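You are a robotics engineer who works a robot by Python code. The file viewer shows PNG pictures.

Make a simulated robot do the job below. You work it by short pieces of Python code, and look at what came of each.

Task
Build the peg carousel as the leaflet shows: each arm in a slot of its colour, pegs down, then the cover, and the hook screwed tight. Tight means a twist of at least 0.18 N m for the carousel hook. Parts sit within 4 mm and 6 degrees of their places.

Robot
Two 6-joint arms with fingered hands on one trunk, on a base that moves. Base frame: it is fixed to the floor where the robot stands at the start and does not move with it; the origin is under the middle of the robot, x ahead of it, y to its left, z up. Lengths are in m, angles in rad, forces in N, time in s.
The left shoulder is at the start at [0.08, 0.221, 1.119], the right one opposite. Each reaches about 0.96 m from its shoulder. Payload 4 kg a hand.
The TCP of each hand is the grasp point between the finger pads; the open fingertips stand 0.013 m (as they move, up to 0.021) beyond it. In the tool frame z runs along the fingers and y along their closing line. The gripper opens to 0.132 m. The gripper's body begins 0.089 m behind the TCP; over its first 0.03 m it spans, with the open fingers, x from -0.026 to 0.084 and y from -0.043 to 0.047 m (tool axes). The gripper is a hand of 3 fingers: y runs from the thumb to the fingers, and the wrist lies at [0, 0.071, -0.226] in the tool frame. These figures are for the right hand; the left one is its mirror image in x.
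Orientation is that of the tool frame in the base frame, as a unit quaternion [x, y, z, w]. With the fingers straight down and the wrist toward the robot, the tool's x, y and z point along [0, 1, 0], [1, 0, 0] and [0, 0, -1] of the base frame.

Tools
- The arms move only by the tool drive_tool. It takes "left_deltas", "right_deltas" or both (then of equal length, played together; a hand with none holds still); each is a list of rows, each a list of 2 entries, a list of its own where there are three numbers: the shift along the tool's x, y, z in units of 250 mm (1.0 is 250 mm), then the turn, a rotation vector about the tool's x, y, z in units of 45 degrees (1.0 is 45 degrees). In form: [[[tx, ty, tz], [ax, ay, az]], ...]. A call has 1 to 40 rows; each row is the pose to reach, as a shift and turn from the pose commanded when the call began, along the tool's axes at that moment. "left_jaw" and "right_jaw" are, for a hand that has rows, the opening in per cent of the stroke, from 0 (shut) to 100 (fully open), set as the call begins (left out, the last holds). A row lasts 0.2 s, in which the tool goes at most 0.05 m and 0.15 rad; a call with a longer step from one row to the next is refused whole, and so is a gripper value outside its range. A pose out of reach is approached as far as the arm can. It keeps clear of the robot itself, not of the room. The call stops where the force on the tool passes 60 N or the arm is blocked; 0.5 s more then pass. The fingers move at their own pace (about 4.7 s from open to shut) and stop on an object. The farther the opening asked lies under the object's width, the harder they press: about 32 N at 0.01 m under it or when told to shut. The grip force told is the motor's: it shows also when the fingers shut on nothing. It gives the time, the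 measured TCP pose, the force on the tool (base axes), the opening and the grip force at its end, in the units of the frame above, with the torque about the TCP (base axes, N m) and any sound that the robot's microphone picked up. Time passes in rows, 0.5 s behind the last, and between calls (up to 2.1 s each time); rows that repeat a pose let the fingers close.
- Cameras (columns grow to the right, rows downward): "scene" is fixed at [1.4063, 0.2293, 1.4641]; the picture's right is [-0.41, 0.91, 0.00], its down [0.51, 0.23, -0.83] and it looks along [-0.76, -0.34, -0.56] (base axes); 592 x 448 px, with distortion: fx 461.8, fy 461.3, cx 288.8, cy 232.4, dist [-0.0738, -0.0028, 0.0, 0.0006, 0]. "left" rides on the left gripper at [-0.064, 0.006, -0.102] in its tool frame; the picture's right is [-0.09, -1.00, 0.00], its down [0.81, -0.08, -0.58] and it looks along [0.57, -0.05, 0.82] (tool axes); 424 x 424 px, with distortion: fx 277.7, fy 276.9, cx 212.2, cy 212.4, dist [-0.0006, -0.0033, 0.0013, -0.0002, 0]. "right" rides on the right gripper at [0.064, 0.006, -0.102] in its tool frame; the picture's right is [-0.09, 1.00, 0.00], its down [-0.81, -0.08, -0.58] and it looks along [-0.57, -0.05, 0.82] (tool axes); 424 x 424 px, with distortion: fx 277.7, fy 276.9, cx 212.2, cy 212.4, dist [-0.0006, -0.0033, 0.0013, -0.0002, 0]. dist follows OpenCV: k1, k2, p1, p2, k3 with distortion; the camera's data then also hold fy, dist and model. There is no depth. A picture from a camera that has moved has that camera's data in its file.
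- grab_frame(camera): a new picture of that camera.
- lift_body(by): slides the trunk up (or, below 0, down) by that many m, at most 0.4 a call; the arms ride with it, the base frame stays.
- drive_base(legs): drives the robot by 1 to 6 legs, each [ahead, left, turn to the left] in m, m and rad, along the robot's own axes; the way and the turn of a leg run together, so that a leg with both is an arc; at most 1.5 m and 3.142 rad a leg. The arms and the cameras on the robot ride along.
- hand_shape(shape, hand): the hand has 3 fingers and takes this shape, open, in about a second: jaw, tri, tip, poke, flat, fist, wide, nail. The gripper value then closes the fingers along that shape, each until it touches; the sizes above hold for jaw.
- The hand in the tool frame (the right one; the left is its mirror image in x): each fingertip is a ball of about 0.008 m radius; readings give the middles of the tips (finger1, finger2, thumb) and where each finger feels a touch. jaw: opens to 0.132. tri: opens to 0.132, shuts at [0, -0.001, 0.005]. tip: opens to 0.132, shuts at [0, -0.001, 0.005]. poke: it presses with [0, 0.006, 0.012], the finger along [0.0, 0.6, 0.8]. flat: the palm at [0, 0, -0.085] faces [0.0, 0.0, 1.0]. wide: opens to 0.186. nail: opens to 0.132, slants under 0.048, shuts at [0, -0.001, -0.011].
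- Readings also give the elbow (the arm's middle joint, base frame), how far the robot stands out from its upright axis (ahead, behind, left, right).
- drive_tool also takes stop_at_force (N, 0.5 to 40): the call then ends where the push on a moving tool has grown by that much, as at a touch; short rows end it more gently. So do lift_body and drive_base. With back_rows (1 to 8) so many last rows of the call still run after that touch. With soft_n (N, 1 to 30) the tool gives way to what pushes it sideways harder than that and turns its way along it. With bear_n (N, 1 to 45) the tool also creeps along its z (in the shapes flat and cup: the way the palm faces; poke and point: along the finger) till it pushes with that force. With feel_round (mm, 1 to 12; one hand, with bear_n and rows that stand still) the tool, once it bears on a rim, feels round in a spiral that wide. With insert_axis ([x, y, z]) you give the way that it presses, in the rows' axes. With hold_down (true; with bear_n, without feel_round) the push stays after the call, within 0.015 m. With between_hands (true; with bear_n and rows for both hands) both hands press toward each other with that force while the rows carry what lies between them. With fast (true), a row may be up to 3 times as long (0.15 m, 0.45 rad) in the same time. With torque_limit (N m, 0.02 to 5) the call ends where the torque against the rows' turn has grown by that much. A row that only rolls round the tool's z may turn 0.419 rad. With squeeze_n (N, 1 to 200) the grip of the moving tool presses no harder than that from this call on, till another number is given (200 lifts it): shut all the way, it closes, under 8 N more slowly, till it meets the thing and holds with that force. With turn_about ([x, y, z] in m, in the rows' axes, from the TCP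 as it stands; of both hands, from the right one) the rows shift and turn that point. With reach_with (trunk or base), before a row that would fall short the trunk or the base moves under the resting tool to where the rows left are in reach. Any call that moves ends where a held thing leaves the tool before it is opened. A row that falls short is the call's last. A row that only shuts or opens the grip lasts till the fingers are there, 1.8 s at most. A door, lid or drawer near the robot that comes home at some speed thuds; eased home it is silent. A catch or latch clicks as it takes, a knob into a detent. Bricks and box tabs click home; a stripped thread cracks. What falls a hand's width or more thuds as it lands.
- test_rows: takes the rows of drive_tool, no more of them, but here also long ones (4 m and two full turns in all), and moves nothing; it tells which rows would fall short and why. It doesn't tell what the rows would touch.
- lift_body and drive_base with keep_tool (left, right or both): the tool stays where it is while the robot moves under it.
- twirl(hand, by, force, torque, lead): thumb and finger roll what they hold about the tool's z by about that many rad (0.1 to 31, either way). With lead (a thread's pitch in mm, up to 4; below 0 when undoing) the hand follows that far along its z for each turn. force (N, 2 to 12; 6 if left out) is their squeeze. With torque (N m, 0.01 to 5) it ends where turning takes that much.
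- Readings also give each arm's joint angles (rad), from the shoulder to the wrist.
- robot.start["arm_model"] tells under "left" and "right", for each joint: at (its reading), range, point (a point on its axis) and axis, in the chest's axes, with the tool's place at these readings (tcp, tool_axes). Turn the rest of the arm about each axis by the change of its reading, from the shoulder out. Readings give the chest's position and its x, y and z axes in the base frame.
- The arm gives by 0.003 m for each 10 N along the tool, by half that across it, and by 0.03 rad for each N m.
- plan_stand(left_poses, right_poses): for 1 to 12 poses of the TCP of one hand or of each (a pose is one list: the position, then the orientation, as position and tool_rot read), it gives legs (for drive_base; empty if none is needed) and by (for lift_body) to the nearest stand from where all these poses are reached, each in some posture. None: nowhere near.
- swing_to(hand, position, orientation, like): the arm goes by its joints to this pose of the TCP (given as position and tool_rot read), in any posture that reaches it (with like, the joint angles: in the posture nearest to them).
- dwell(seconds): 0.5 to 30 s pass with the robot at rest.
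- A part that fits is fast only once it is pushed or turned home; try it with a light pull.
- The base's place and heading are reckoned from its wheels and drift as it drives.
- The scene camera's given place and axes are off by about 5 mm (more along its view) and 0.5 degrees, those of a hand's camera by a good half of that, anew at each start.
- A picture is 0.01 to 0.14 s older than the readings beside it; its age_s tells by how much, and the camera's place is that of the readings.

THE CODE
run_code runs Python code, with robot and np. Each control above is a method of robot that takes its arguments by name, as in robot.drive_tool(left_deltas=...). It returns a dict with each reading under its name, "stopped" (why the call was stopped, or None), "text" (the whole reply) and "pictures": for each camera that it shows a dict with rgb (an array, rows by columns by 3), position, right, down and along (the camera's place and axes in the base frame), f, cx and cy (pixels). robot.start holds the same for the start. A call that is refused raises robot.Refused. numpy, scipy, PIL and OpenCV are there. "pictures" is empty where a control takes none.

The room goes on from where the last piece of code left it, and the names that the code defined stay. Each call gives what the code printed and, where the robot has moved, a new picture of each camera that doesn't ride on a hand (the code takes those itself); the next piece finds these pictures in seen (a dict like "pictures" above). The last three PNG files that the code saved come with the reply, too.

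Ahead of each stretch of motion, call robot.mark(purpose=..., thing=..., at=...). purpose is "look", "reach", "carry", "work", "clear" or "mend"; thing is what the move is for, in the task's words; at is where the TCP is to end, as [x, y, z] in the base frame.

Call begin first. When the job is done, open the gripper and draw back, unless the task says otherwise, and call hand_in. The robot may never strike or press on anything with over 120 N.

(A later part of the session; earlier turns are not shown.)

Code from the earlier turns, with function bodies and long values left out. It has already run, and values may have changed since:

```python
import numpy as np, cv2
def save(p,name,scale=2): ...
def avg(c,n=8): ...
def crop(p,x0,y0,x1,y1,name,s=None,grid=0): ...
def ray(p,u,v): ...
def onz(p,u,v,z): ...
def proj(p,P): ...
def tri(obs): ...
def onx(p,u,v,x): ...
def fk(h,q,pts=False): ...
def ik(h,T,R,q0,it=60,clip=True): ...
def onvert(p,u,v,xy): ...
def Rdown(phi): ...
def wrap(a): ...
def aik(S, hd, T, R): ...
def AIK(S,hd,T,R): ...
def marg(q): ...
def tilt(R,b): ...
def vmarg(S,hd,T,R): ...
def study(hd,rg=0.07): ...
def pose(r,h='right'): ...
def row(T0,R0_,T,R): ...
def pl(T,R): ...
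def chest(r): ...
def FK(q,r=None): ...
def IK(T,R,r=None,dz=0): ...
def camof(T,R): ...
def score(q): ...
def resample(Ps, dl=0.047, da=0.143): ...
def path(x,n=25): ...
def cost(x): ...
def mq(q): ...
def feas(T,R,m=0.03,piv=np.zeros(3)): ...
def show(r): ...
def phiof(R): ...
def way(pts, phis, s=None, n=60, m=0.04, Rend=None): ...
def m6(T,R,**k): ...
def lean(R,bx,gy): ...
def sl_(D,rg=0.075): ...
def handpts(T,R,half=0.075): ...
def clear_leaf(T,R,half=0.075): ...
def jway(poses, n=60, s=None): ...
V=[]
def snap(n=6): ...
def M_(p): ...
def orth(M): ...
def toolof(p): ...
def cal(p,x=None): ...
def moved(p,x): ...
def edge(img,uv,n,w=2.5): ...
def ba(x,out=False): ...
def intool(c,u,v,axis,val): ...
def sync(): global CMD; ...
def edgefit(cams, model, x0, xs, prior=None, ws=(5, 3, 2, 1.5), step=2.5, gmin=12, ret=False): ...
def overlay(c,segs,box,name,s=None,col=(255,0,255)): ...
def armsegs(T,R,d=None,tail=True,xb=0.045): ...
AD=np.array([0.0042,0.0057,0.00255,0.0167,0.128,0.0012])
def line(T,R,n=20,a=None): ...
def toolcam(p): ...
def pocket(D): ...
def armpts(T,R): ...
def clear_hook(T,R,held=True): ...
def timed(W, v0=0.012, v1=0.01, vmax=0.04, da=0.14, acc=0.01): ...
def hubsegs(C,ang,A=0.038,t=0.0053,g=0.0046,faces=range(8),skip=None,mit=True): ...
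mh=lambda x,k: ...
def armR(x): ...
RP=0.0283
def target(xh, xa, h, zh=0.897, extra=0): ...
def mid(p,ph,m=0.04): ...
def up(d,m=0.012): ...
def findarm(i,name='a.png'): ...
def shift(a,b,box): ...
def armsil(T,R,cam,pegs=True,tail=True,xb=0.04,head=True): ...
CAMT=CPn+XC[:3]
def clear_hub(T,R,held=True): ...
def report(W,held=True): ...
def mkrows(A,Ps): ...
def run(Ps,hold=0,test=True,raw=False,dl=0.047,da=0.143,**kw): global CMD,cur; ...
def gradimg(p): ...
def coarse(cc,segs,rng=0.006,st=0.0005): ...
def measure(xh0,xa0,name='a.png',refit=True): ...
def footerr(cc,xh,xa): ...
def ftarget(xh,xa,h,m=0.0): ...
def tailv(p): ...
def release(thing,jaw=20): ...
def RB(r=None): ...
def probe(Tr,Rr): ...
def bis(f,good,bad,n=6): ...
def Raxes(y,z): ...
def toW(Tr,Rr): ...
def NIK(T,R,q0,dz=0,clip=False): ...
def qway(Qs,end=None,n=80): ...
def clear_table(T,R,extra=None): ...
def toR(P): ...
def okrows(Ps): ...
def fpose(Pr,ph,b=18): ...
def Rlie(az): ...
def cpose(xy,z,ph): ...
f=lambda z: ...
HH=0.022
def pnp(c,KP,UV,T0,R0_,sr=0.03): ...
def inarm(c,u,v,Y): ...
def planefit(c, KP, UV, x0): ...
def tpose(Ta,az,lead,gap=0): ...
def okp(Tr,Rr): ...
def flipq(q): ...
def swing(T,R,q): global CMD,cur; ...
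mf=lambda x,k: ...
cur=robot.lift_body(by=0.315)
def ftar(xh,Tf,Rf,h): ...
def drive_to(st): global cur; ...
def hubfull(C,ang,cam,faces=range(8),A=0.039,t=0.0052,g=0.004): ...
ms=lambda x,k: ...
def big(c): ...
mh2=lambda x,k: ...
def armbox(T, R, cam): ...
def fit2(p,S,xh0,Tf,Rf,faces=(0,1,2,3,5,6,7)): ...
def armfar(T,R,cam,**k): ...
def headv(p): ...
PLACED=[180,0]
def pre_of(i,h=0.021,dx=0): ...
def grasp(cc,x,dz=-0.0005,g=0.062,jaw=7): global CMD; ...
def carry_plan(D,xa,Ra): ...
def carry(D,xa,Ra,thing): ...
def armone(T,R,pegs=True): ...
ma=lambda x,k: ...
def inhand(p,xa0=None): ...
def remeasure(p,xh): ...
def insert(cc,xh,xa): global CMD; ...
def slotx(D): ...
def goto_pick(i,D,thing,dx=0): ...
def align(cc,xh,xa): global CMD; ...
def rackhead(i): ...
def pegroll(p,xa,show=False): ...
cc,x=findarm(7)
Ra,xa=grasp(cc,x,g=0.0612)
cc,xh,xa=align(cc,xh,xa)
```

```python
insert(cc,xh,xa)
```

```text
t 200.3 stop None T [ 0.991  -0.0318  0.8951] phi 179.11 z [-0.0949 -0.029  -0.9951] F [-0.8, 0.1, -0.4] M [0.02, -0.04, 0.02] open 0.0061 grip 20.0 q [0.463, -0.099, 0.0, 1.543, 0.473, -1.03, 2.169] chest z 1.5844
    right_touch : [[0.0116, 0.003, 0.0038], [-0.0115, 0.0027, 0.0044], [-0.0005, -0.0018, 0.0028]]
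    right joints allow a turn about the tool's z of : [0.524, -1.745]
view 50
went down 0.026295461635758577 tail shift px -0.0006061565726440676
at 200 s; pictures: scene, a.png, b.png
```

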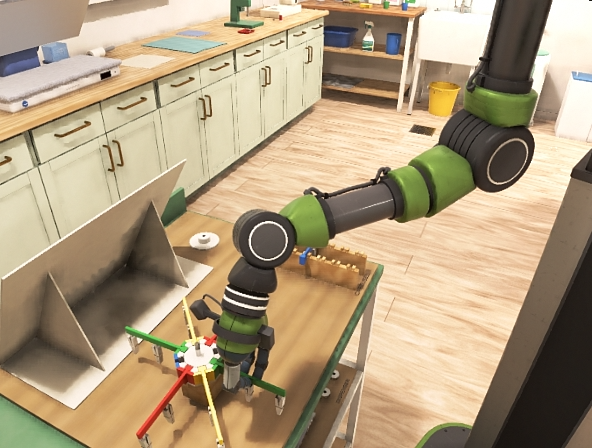

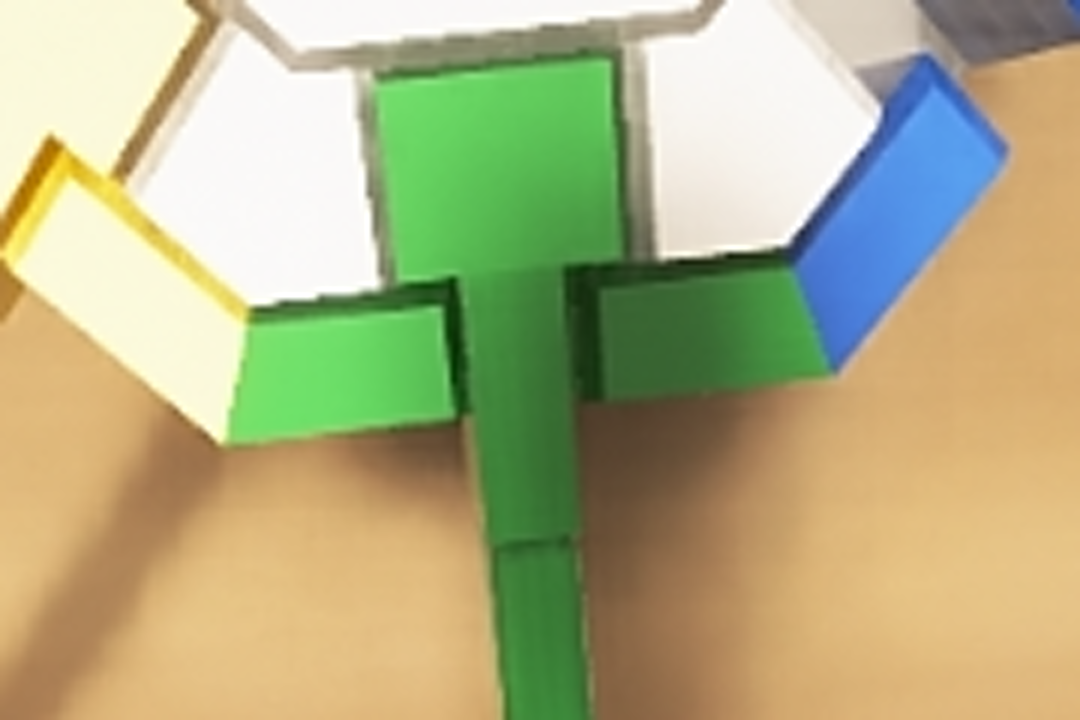

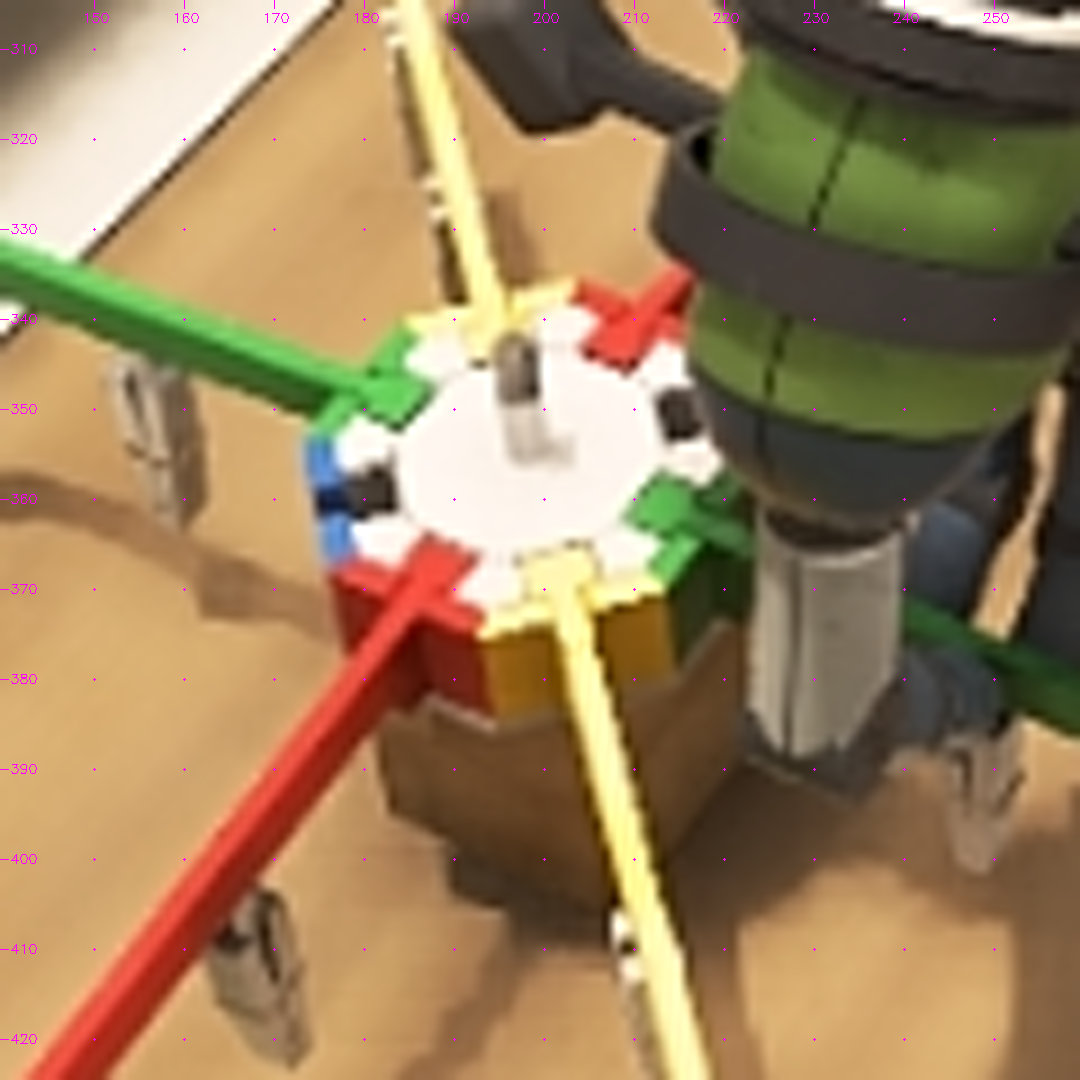

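```python
release('second green arm');PLACED.append(-90)
goto_pick(1,-90,'first blue arm')
cc,x=findarm(1)
```

```text
t 201.6 stop None T [ 0.9909 -0.0315  0.8952] phi 179.11 z [-0.0949 -0.029  -0.9951] F [-0.7, 0.8, -0.8] M [0.01, 0.02, 0.0] open 0.026 grip 0.0 q [0.463, -0.099, 0.0, 1.543, 0.475, -1.03, 2.169] chest z 1.5844
    left_mean force : [0.01, -0.19, -0.11]
    right_mean force : [-0.21, -0.12, 0.08]
    right joints allow a turn about the tool's z of : [0.524, -1.745]
[[0.0118, 0.0204, 0.0055], [-0.0119, 0.0213, 0.0055], [-0.0001, -0.0218, 0.0042]]
plan [0.078 0.023 0.016] 13.810828664719914
t 206.1 stop None T [ 0.5945 -0.1828  0.9016] phi -91.6 z [-0.0027 -0.0519 -0.9986] F [0.3, -0.5, 0.6] M [-0.01, -0.01, -0.01] open 0.026 grip 0.0 q [1.47, 0.3, 0.0, 1.07, -0.145, -1.997, -0.239] chest z 1.5851
    right joints allow a turn about the tool's z of : [3.316, -2.793]
view 51
fit n 125 rms px 0.25
arm 1 [ 0.6564 -0.1827  0.8748] -91.85 off mm [-1.1  1.1 -0.2]
at 206 s; pictures: scene, b.png, a.png
```

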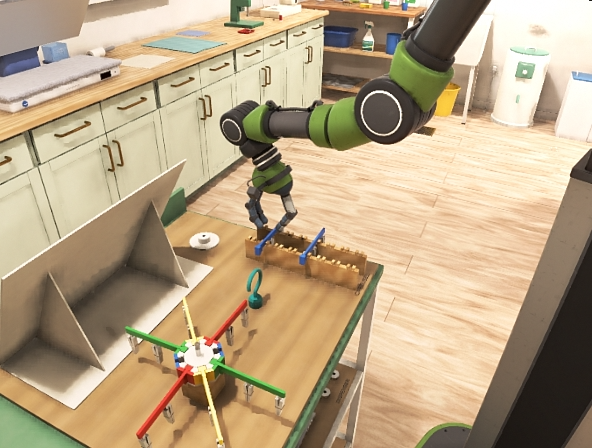

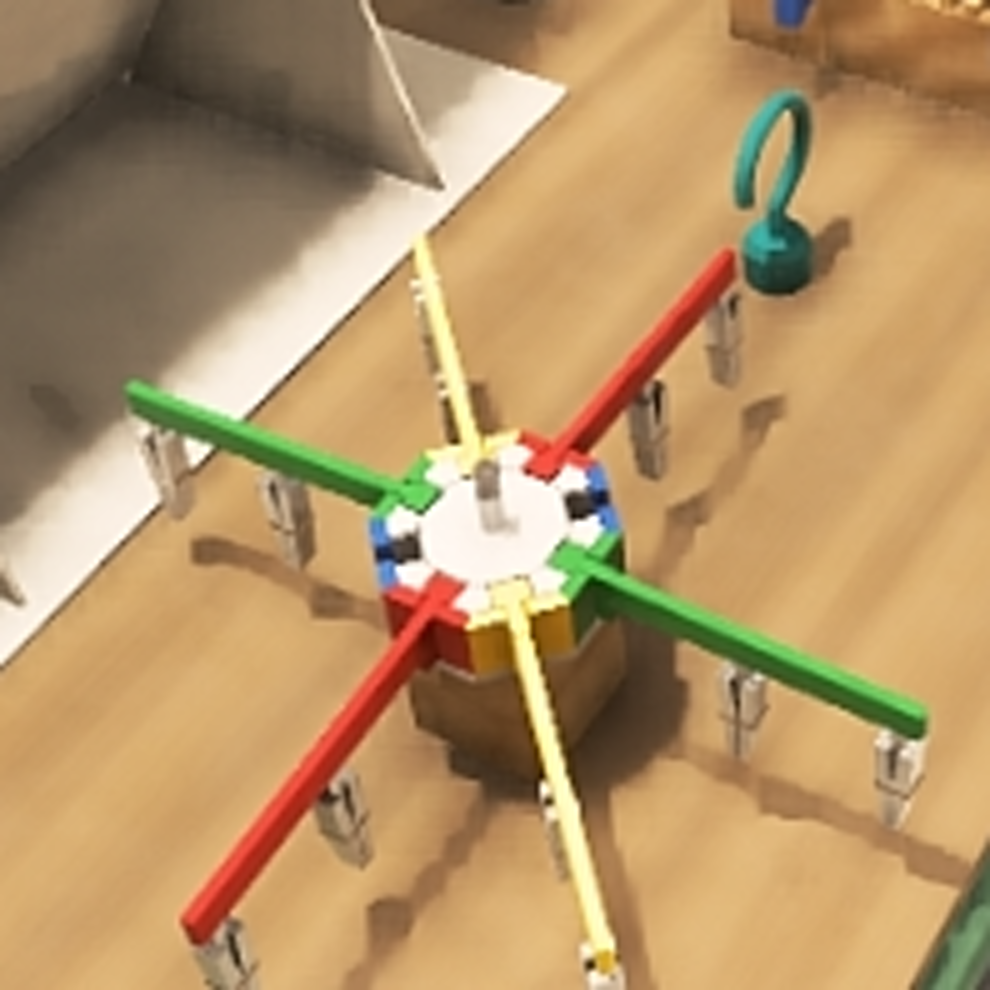

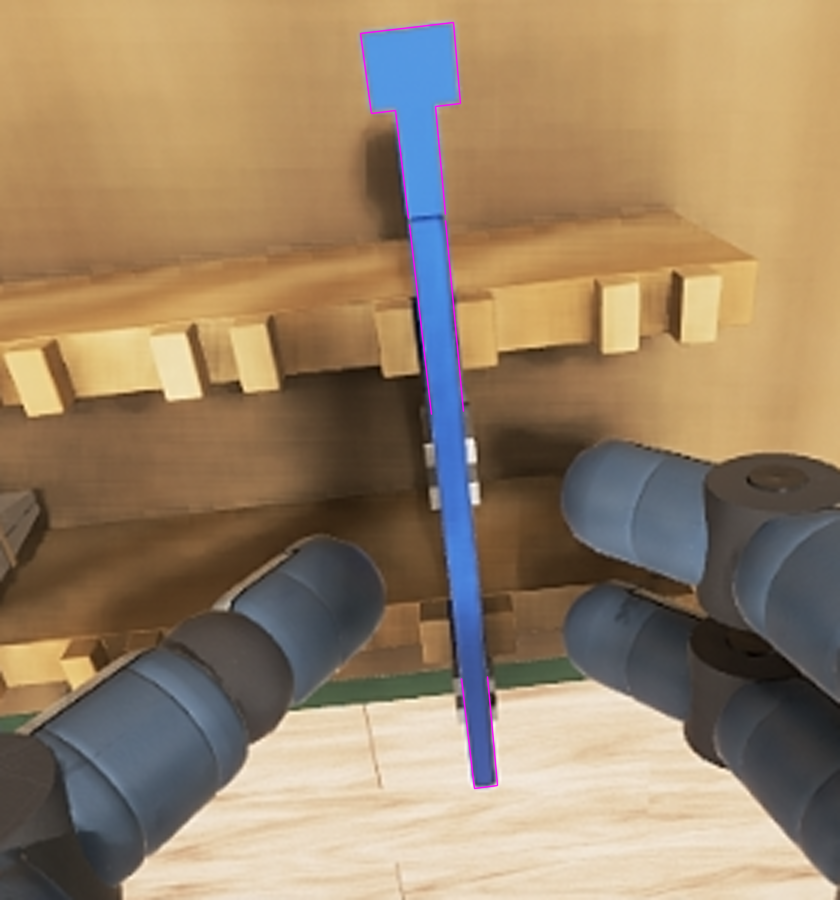

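```python
Ra,xa=grasp(cc,x,g=0.0615)
```

```text
t 207.9 stop None T [ 0.5964 -0.182   0.8766] phi -92.06 z [ 0.0039 -0.0061 -1.    ] F [0.3, 0.9, -0.5] M [0.0, 0.0, 0.01] open 0.0097 grip 0.1 q [1.464, 0.374, 0.0, 0.869, -0.138, -1.918, -0.213] chest z 1.5851
    right joints allow a turn about the tool's z of : [3.316, -2.793]
t 209.0 stop None T [ 0.5966 -0.1821  0.8764] phi -92.06 z [ 0.0039 -0.0061 -1.    ] F [0.3, -1.0, 0.4] M [-0.01, 0.03, 0.0] open 0.0021 grip 20.1 q [1.464, 0.374, 0.0, 0.867, -0.138, -1.918, -0.213] chest z 1.5851
    left_mean force : [-0.29, -0.07, 0.05]
    right_mean force : [-0.29, -0.27, 0.03]
    right_touch : [[0.0123, 0.0021, 0.0048], [-0.012, 0.0018, 0.0032], [-0.0008, -0.0035, 0.0035]]
    right joints allow a turn about the tool's z of : [3.316, -2.793]
[[0.0121, 0.0081, 0.0052], [-0.0122, 0.0077, 0.0048], [-0.0001, -0.0078, 0.0033]]
view 52
fit n 89 rms px 0.24
[ 0.0609 -0.0004  0.0001] [ 6.3054 -1.3196 -0.2734]
at 209 s; pictures: scene, c.png
```

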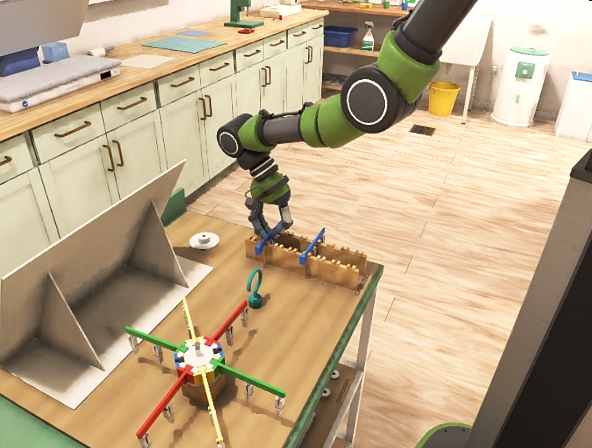

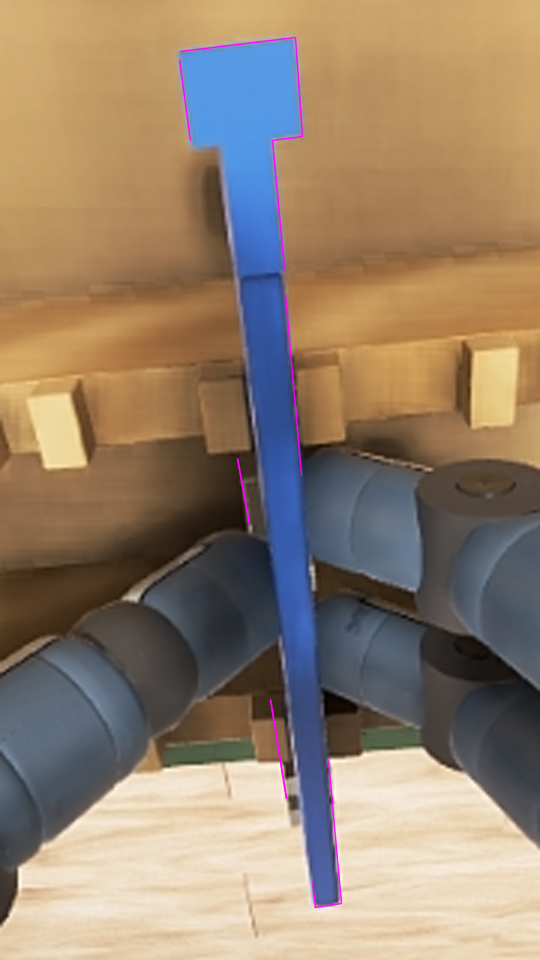

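```python
cc,xh,xa=carry(135,xa,Ra,'first blue arm')
```

```text
plan [0.051 0.056 0.011] 20.5 (0.045, 0.985, -0.04, 0.35)
t 214.5 stop None T [ 1.0476 -0.1856  0.9241] phi 43.08 z [ 0.0651  0.085  -0.9943] F [-0.4, -0.1, -0.6] M [0.02, 0.04, 0.0] open 0.0021 grip 20.1 q [0.438, 0.468, 0.0, 0.894, -0.597, -1.424, -1.438] chest z 1.5839
    right_touch : [[0.0107, 0.0019, 0.0047], [-0.0123, 0.0029, 0.0037], [0.0, -0.0023, 0.005]]
    right joints allow a turn about the tool's z of : [0.698, -1.222]
view 53
fit n 67 rms px 0.14
fit n 83 rms px 0.34
  pegs say (np.float64(0.0860479247722233), np.float64(5.75))
fit n 127 rms px 0.34
hub [ 0.9838 -0.1204  0.8981] 313.55 arm [ 0.0624 -0.0007 -0.0013] [ 6.15 -1.26 -0.47] foot err mm (in, side, down) [-0.14 -0.56 -6.78] ang [ 0.1  -0.37  0.04]
at 215 s; pictures: scene, a.png
```

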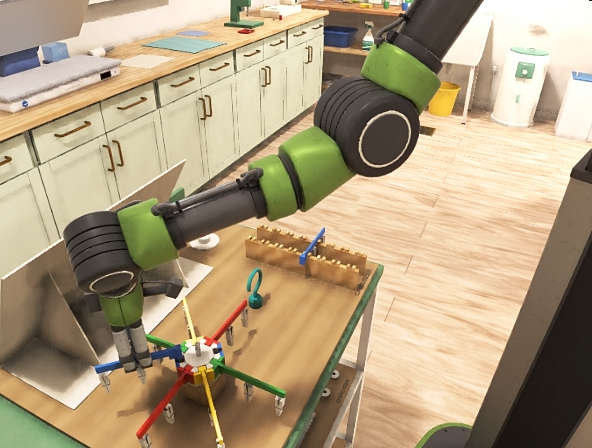

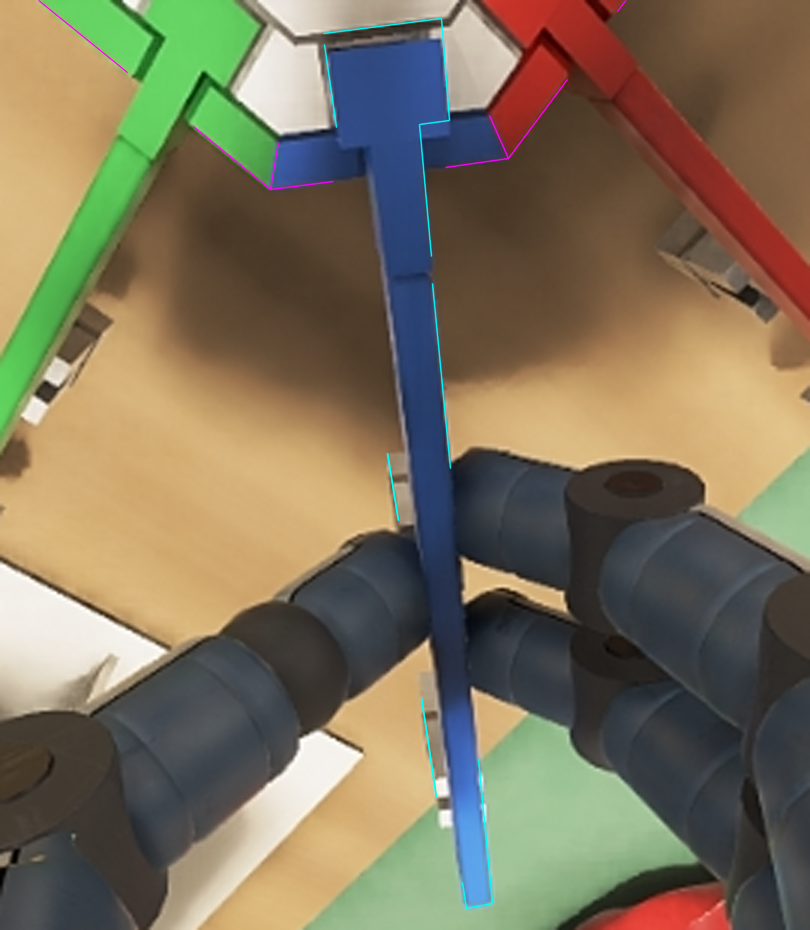

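```python
p=V[-1]
xa=inhand(p,np.r_[0.0609,-0.0004,0.0001,np.radians([6.0,-1.32,-0.27])])
print(xa[:3],np.degrees(xa[3:]),footerr(cc,xh,xa)*1000)
overlay(toolcam(p),ma(xa,0),(160,0,260,310),'c.png',s=4)
```

```text
fit n 131 rms px 0.32
[ 0.061  -0.0007  0.0003] [ 6.3481 -1.5344 -0.4396] [-1.5622 -0.4571 -5.2133]
at 215 s; pictures: c.png
```

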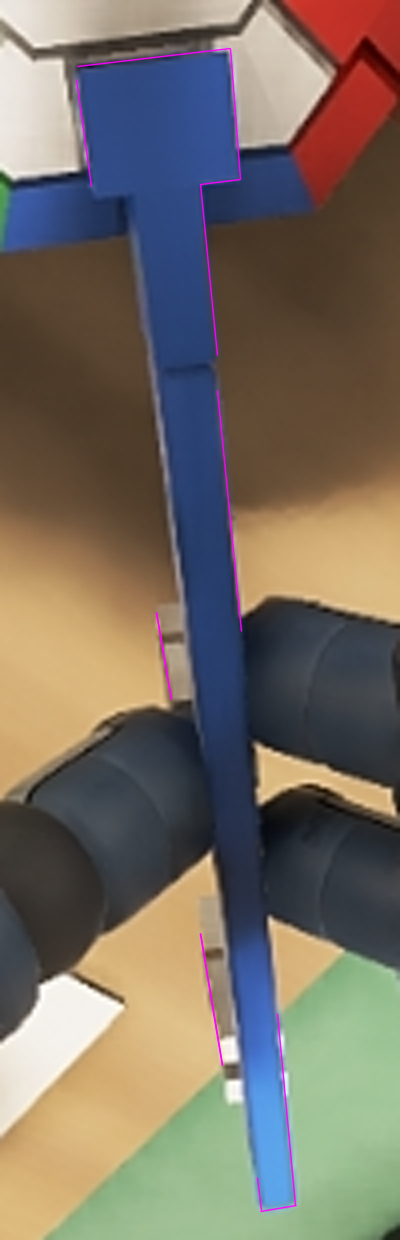

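```python
cc,xh,xa=align(cc,xh,xa)
```

```text
t 215.2 stop None T [ 1.0477 -0.1849  0.9201] phi 42.94 z [ 0.0636  0.0964 -0.9933] F [0.3, 0.1, -0.3] M [-0.01, -0.02, 0.01] open 0.0019 grip 19.6 q [0.438, 0.475, 0.0, 0.871, -0.593, -1.419, -1.436] chest z 1.5839
    right_touch : [[0.0112, 0.0017, 0.0045], [-0.0121, 0.002, 0.0035], [-0.0006, -0.0033, 0.0037]]
    right joints allow a turn about the tool's z of : [0.524, -1.222]
view 54
fit n 71 rms px 0.14
fit n 129 rms px 0.32
hub [ 0.9837 -0.121   0.8984] 313.57 arm [ 0.0611 -0.0013 -0.0002] [ 6.17 -1.25 -0.79] foot err mm (in, side, down) [ 0.34 -0.01 -2.78] ang [-0.23  0.22 -0.21]
at 215 s; pictures: scene, a.png
```

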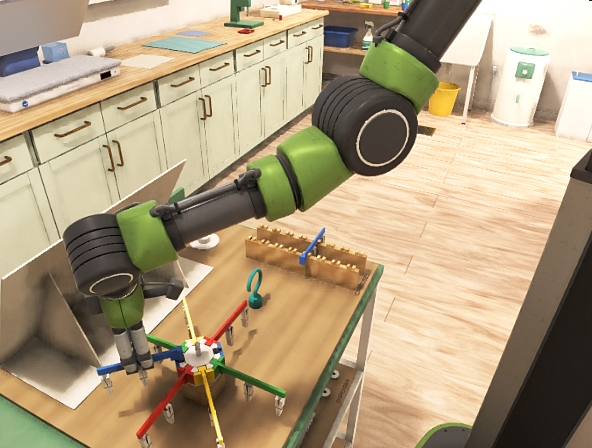

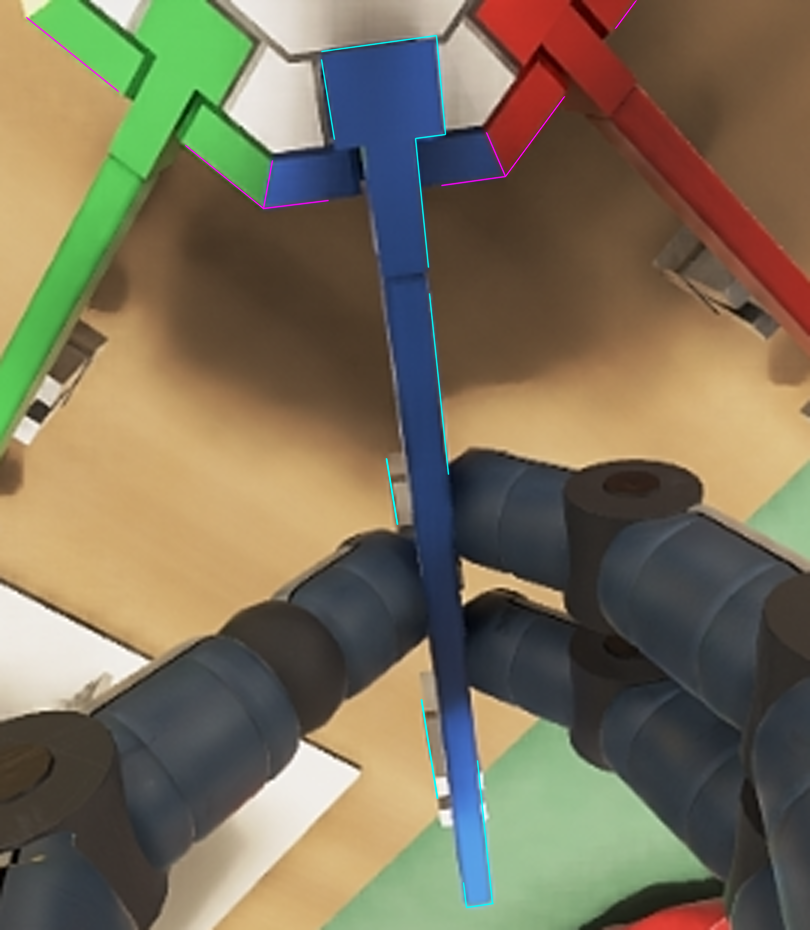

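```python
insert(cc,xh,xa)
```

```text
t 217.0 stop None T [ 1.0465 -0.1836  0.8941] phi 42.89 z [ 0.0619  0.0972 -0.9933] F [0.0, 0.6, 0.3] M [0.04, -0.02, -0.02] open 0.0019 grip 20.2 q [0.44, 0.527, 0.0, 0.7, -0.606, -1.321, -1.368] chest z 1.5839
    right_touch : [[0.0106, 0.0023, 0.0051], [-0.0124, 0.0021, 0.0037], [-0.0007, -0.0032, 0.0038]]
    right joints allow a turn about the tool's z of : [0.349, -1.222]
view 55
went down 0.027803375311286738 tail shift px -1.7524101633813984
at 217 s; pictures: scene, a.png, b.png
```

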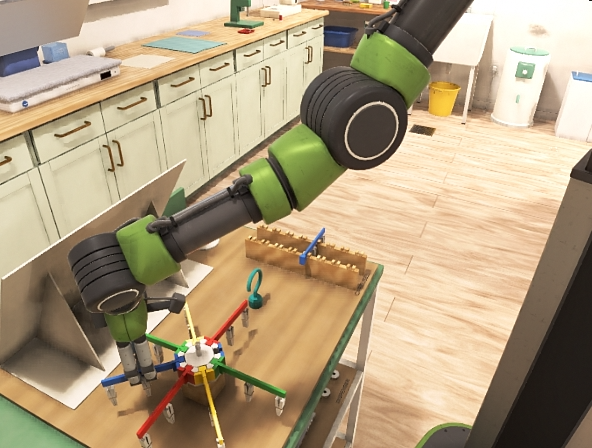

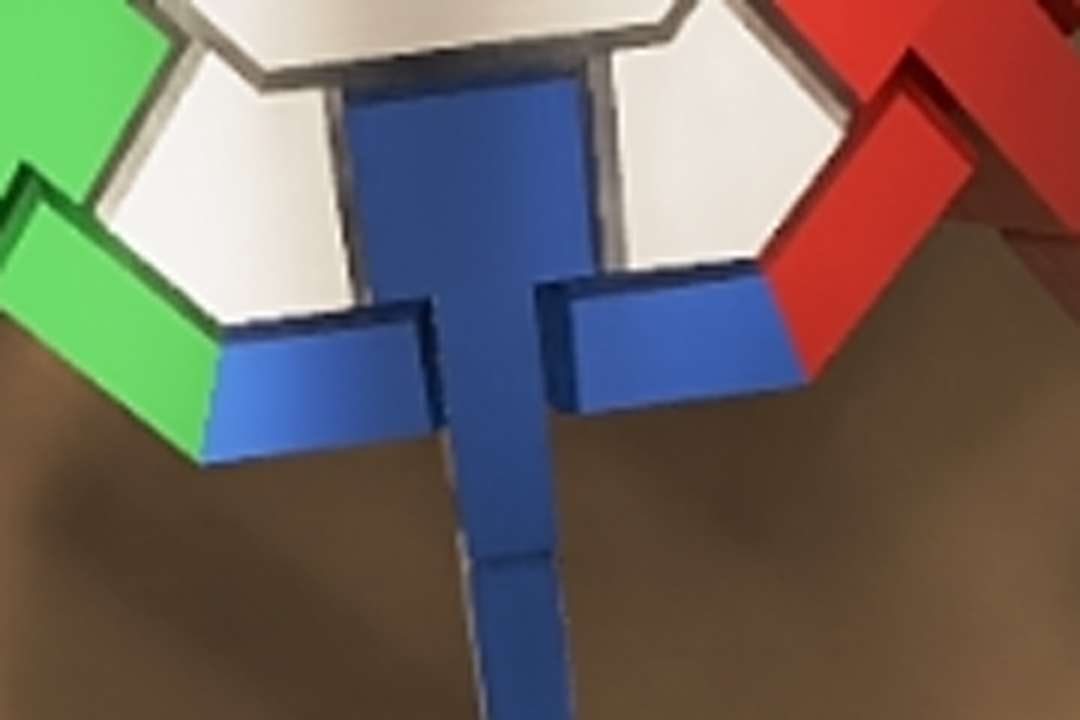

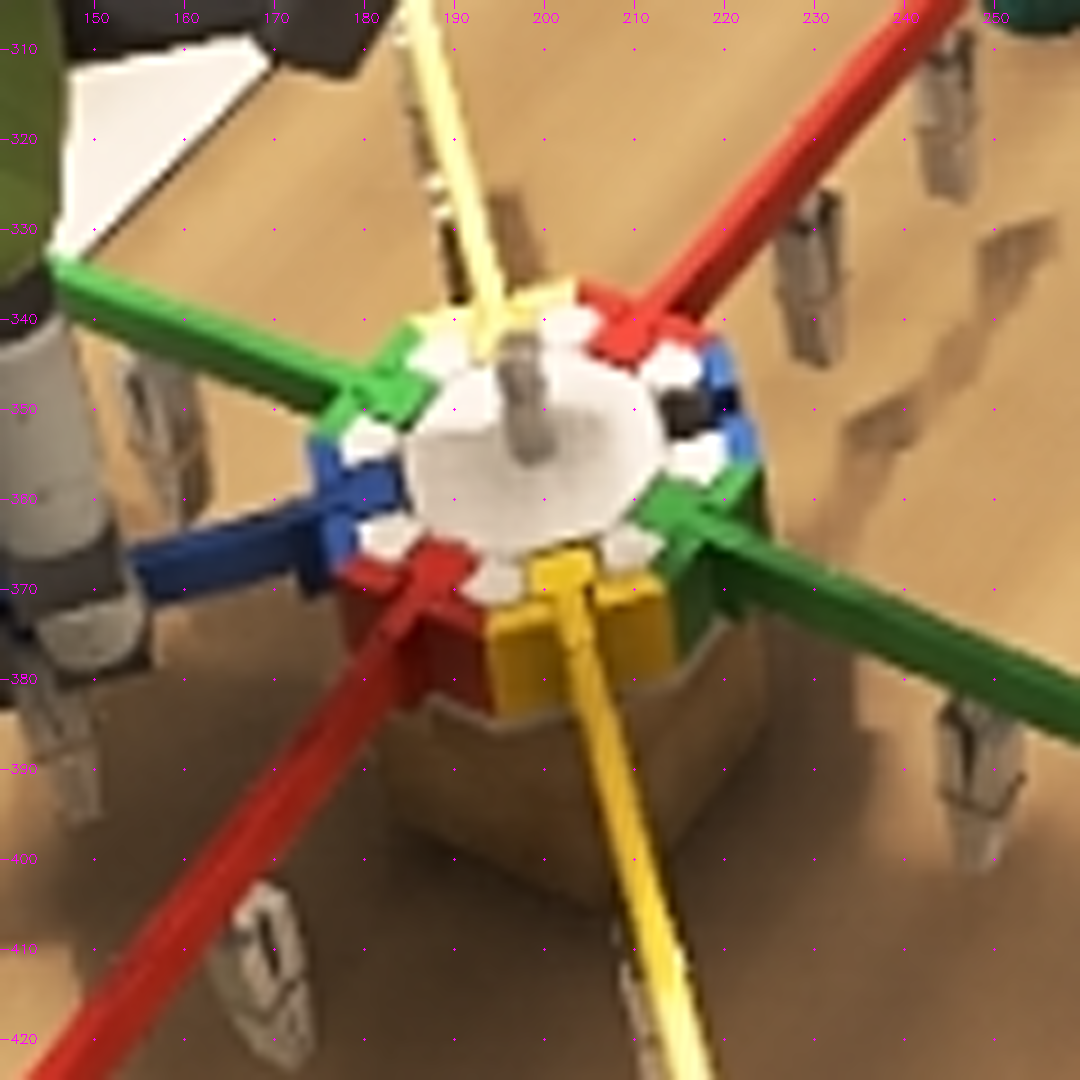

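```python
release('first blue arm');PLACED.append(135)
goto_pick(4,135,'second blue arm')
_rh=rackhead
def rackhead(i): return _rh(i)+(np.array([-0.011,0,0]) if i==4 else 0)
cc,x=findarm(4)
```

```text
t 218.3 stop None T [ 1.0468 -0.1831  0.8937] phi 42.94 z [ 0.0636  0.0964 -0.9933] F [0.1, 0.3, 0.2] M [0.0, 0.05, -0.02] open 0.0254 grip 0.0 q [0.438, 0.525, 0.0, 0.702, -0.607, -1.321, -1.368] chest z 1.5839
    left_mean force : [0.13, -0.08, 0.28]
    right_mean force : [0.36, 0.14, 0.28]
    right joints allow a turn about the tool's z of : [0.349, -1.222]
[[0.0129, 0.0222, 0.0056], [-0.0116, 0.0208, 0.0051], [0.0, -0.0223, 0.0042]]
plan [0.087 0.026 0.016] 17.985833842159494
t 223.2 stop None T [ 0.5994 -0.0805  0.9037] phi -91.38 z [-0.0038 -0.1535 -0.9881] F [-0.6, -0.5, 0.1] M [0.0, -0.01, -0.01] open 0.0259 grip 0.1 q [1.541, -0.059, 0.0, 1.534, -0.166, -1.991, -0.325] chest z 1.5847
    right joints allow a turn about the tool's z of : [0.175, -2.618]
view 56
fit n 115 rms px 0.34
arm 4 [ 0.648  -0.0808  0.8752] -91.8 off mm [-1.5 -0.2  0.2]
at 223 s; pictures: scene, b.png, a.png
```

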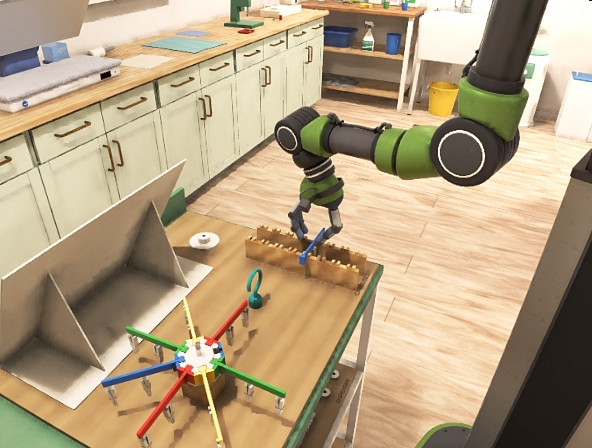

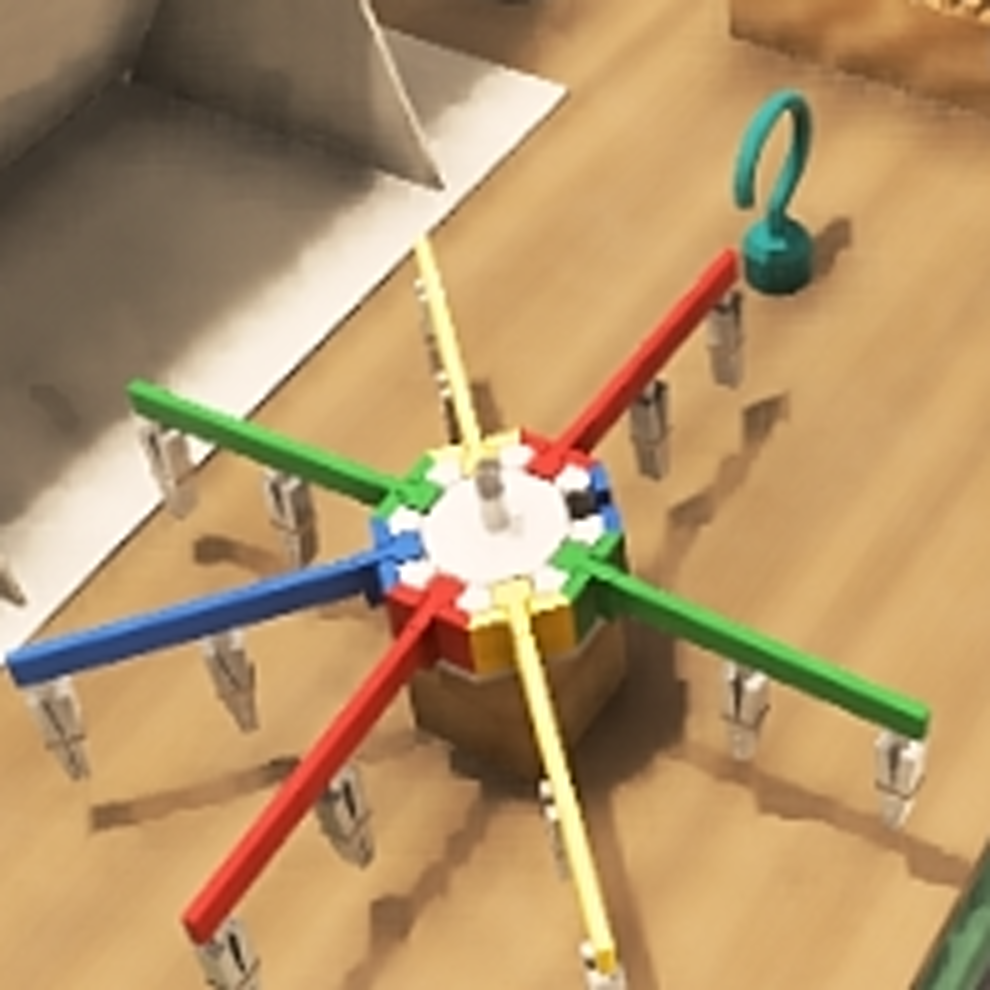

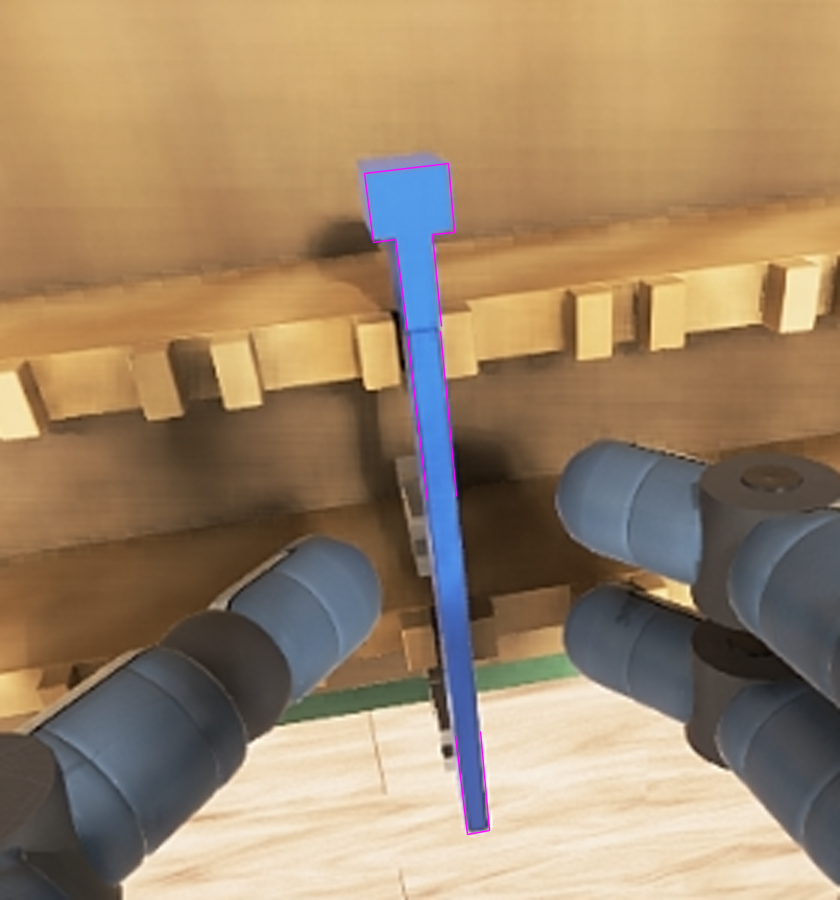

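```python
for z in (0.868,0.872,0.876):
    print(z,[onz(cc,60+u/3,v/3,z)[:2].round(4) for u,v in [(380,388),(462,377),(418,627),(480,620),(375,318)]])
print(AD,HH,RP)
```

```text
0.868 [array([ 0.621 , -0.0727]), array([ 0.6205, -0.0861]), array([ 0.5736, -0.0719]), array([ 0.5725, -0.0841]), array([ 0.6319, -0.0738])]
0.872 [array([ 0.6223, -0.0726]), array([ 0.6219, -0.0857]), array([ 0.5763, -0.0718]), array([ 0.5753, -0.0837]), array([ 0.6329, -0.0737])]
0.876 [array([ 0.6236, -0.0725]), array([ 0.6232, -0.0852]), array([ 0.5791, -0.0718]), array([ 0.5781, -0.0832]), array([ 0.6338, -0.0736])]
[0.0042 0.0057 0.0026 0.0167 0.128  0.0012] 0.022 0.0283
at 223 s; pictures: none, as the robot has not moved
```

```python
GX=0.0505
def armone(T,R,pegs=True):
    hl,hw,nw,nl,L,bz=AD;o=0.062-GX
    S=[[(hl,-hw,HH),(hl,hw,HH)],[(hl,hw,0),(-hl,hw,0)],[(-hl,hw,0),(-hl,nw,0)],[(-hl,nw,0),(-nl,nw,0)],[(-nl-.003,nw-.0001,bz),(-0.042+o,nw-.0001,bz)],[(-0.092+o,nw-.0001,bz),(-L,nw-.0001,bz)],[(-L,-nw,bz),(-L,nw,bz)],[(-0.121,-nw+.0001,bz),(-L,-nw+.0001,bz)]]
    c=R.T@(CAMT-T);zh_=HH if -c[1]>hw else 0
    S+=[[(hl,-hw,zh_),(-hl,-hw,zh_)]]
    if pegs:S+=[[(-0.1195,-0.0047,0.022),(-0.1195,-0.0047,0.055)],[(-0.0595,-0.0047,0.04),(-0.0595,-0.0047,0.055)]]*2
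    return list(np.array(S)@R.T+T)
def armpts(T,R):
    a=np.array([(0.066,0,0.02),(0.045,0,0.02),(0.002,-.004,0.062),(-0.058,-.004,0.062),(0.002,0,0.035),(-0.058,0,0.035),(-0.068,0,0.01),(0.025,0,0.01),(-0.03,0,0.01)])-[0.062-GX,0,0];return T+a@R.T
Ra,xa=grasp(cc,x,g=GX);xa_g=xa.copy()
```

```text
t 224.9 stop None T [ 0.5975 -0.0801  0.8747] phi -91.83 z [-0.0048 -0.0479 -0.9988] F [-1.0, 0.0, -0.3] M [-0.01, 0.01, 0.02] open 0.0098 grip 0.0 q [1.531, 0.03, 0.0, 1.337, -0.183, -1.991, -0.297] chest z 1.5847
    right joints allow a turn about the tool's z of : [0.175, -2.618]
t 226.1 stop None T [ 0.5975 -0.0798  0.8745] phi -91.94 z [-0.0048 -0.0479 -0.9988] F [0.3, -0.5, -0.1] M [0.01, 0.03, -0.01] open 0.0033 grip 19.8 q [1.531, 0.03, 0.0, 1.337, -0.183, -1.991, -0.297] chest z 1.5847
    left_mean force : [0.11, -0.06, 0.02]
    right_mean force : [-0.17, 0.01, 0.08]
    right_touch : [[0.0119, 0.0018, 0.0041], [-0.0123, 0.0017, 0.0048], [-0.0005, -0.0032, 0.0033]]
    right joints allow a turn about the tool's z of : [0.175, -2.618]
[[0.0117, 0.008, 0.0047], [-0.0124, 0.0082, 0.0048], [0.0, -0.0086, 0.0026]]
view 57
fit n 79 rms px 0.22
[ 0.0508 -0.0001 -0.0021] [ 6.5622  0.3376 -0.0645]
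at 226 s; pictures: scene, c.png
```

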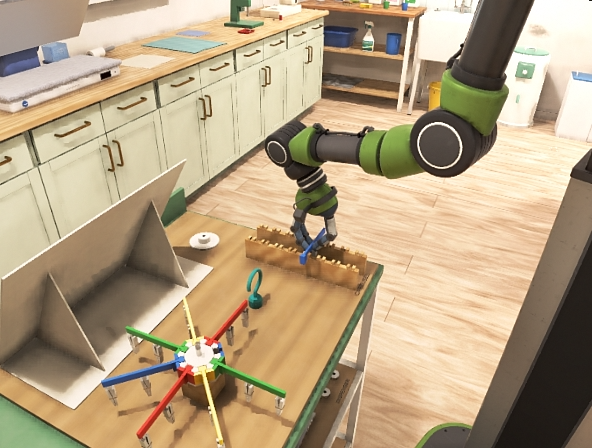

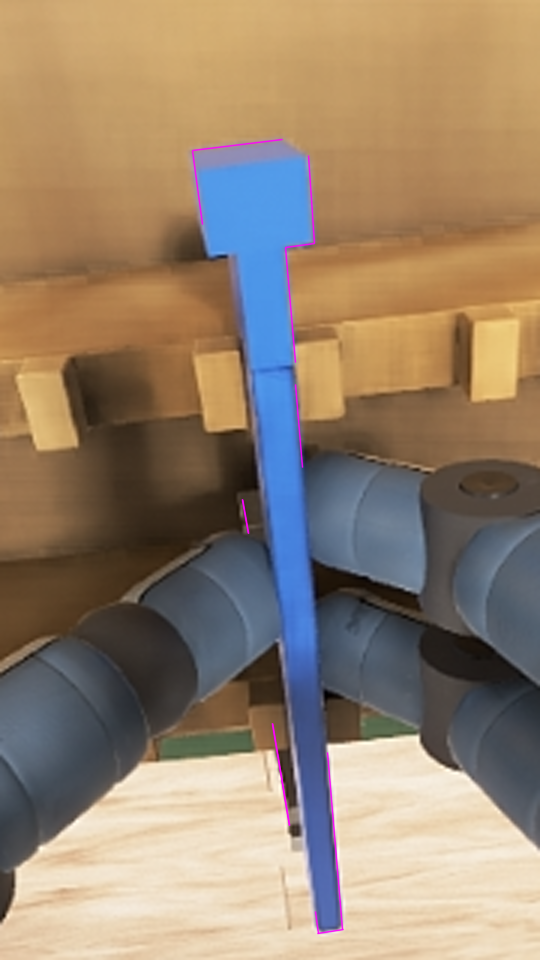

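```python
W,v,xh=carry_plan(-45,xa,Ra)
assert v[0]>0.015 and v[1]>0.012 and v[2]>0.008
robot.mark(purpose='carry',thing='second blue arm',at=list(map(float,target(xh,xa,-HH,xh[3])[0])))
run(timed(W,v0=0.012,v1=0.007,acc=0.008,da=0.14),raw=True)
assert not cur['stopped']
cc,xh,xa=measure(xh,xa_g)
print([round(m6(*target(xh,xa,h,xh[3])),3) for h in (0.002,-0.01,-0.022)])
```

```text
plan [0.151 0.046 0.012] 12.4 (0.045, 1.0, 0.04, 0.25)
t 230.0 stop None T [ 0.9345 -0.0664  0.9218] phi -136.94 z [-0.0908 -0.0737 -0.9931] F [0.0, 0.1, 0.0] M [-0.01, 0.01, 0.04] open 0.0033 grip 20.2 q [0.672, -0.019, 0.0, 1.546, 0.571, -1.651, 1.379] chest z 1.5848
    right_touch : [[0.0124, 0.0021, 0.0038], [-0.0115, 0.0018, 0.0036], [0.0004, -0.0021, 0.0037]]
    right joints allow a turn about the tool's z of : [1.396, -0.698]
view 58
fit n 82 rms px 0.11
fit n 109 rms px 0.29
hub [ 0.9882 -0.1205  0.8965] 133.55 arm [ 0.0508  0.     -0.002 ] [7.66 0.24 0.01] foot err mm (in, side, down) [ 3.3   0.41 -4.35] ang [ 1.24 -0.29  0.46]
[np.float64(0.377), np.float64(0.407), np.float64(0.438)]
at 230 s; pictures: scene, a.png
```

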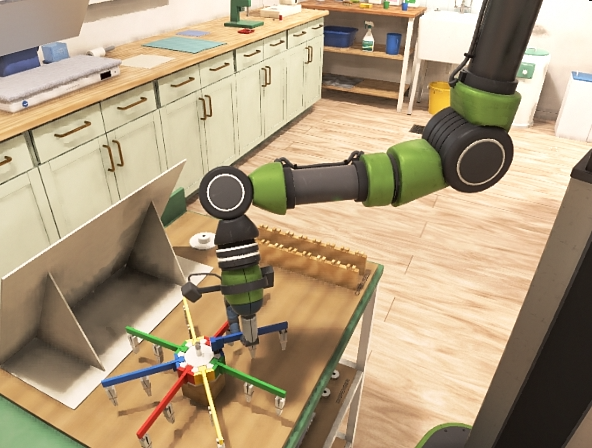

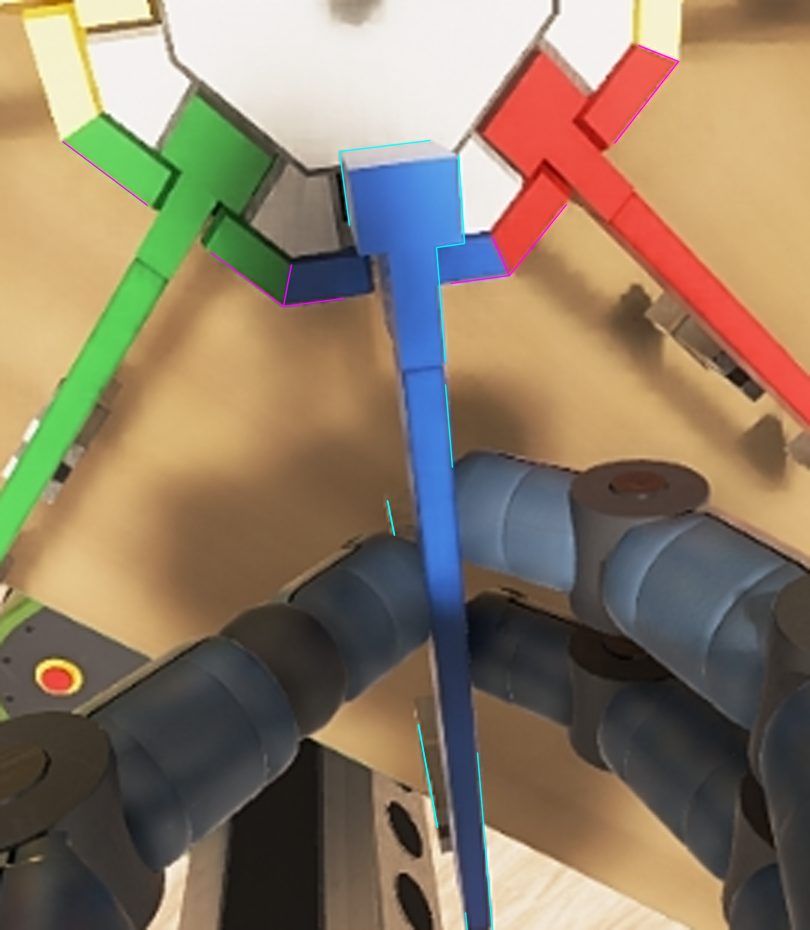

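```python
cc,xh,xa=align(cc,xh,xa)
```

```text
t 230.9 stop None T [ 0.9322 -0.0628  0.9211] phi -136.41 z [-0.098  -0.0969 -0.9905] F [-1.4, -0.7, -0.4] M [0.0, -0.01, 0.02] open 0.0029 grip 20.2 q [0.661, -0.037, 0.0, 1.56, 0.552, -1.635, 1.372] chest z 1.5848
    right_touch : [[0.0123, 0.0019, 0.0043], [-0.0118, 0.0018, 0.0046], [-0.0001, -0.0027, 0.003]]
    right joints allow a turn about the tool's z of : [1.396, -0.698]
view 59
fit n 84 rms px 0.14
fit n 113 rms px 0.28
hub [ 0.9869 -0.1206  0.8971] 133.49 arm [ 0.0509  0.0002 -0.0021] [7.5  0.25 0.3 ] foot err mm (in, side, down) [-0.08  0.57 -3.  ] ang [-0.29  0.34  0.13]
at 231 s; pictures: scene, a.png
```

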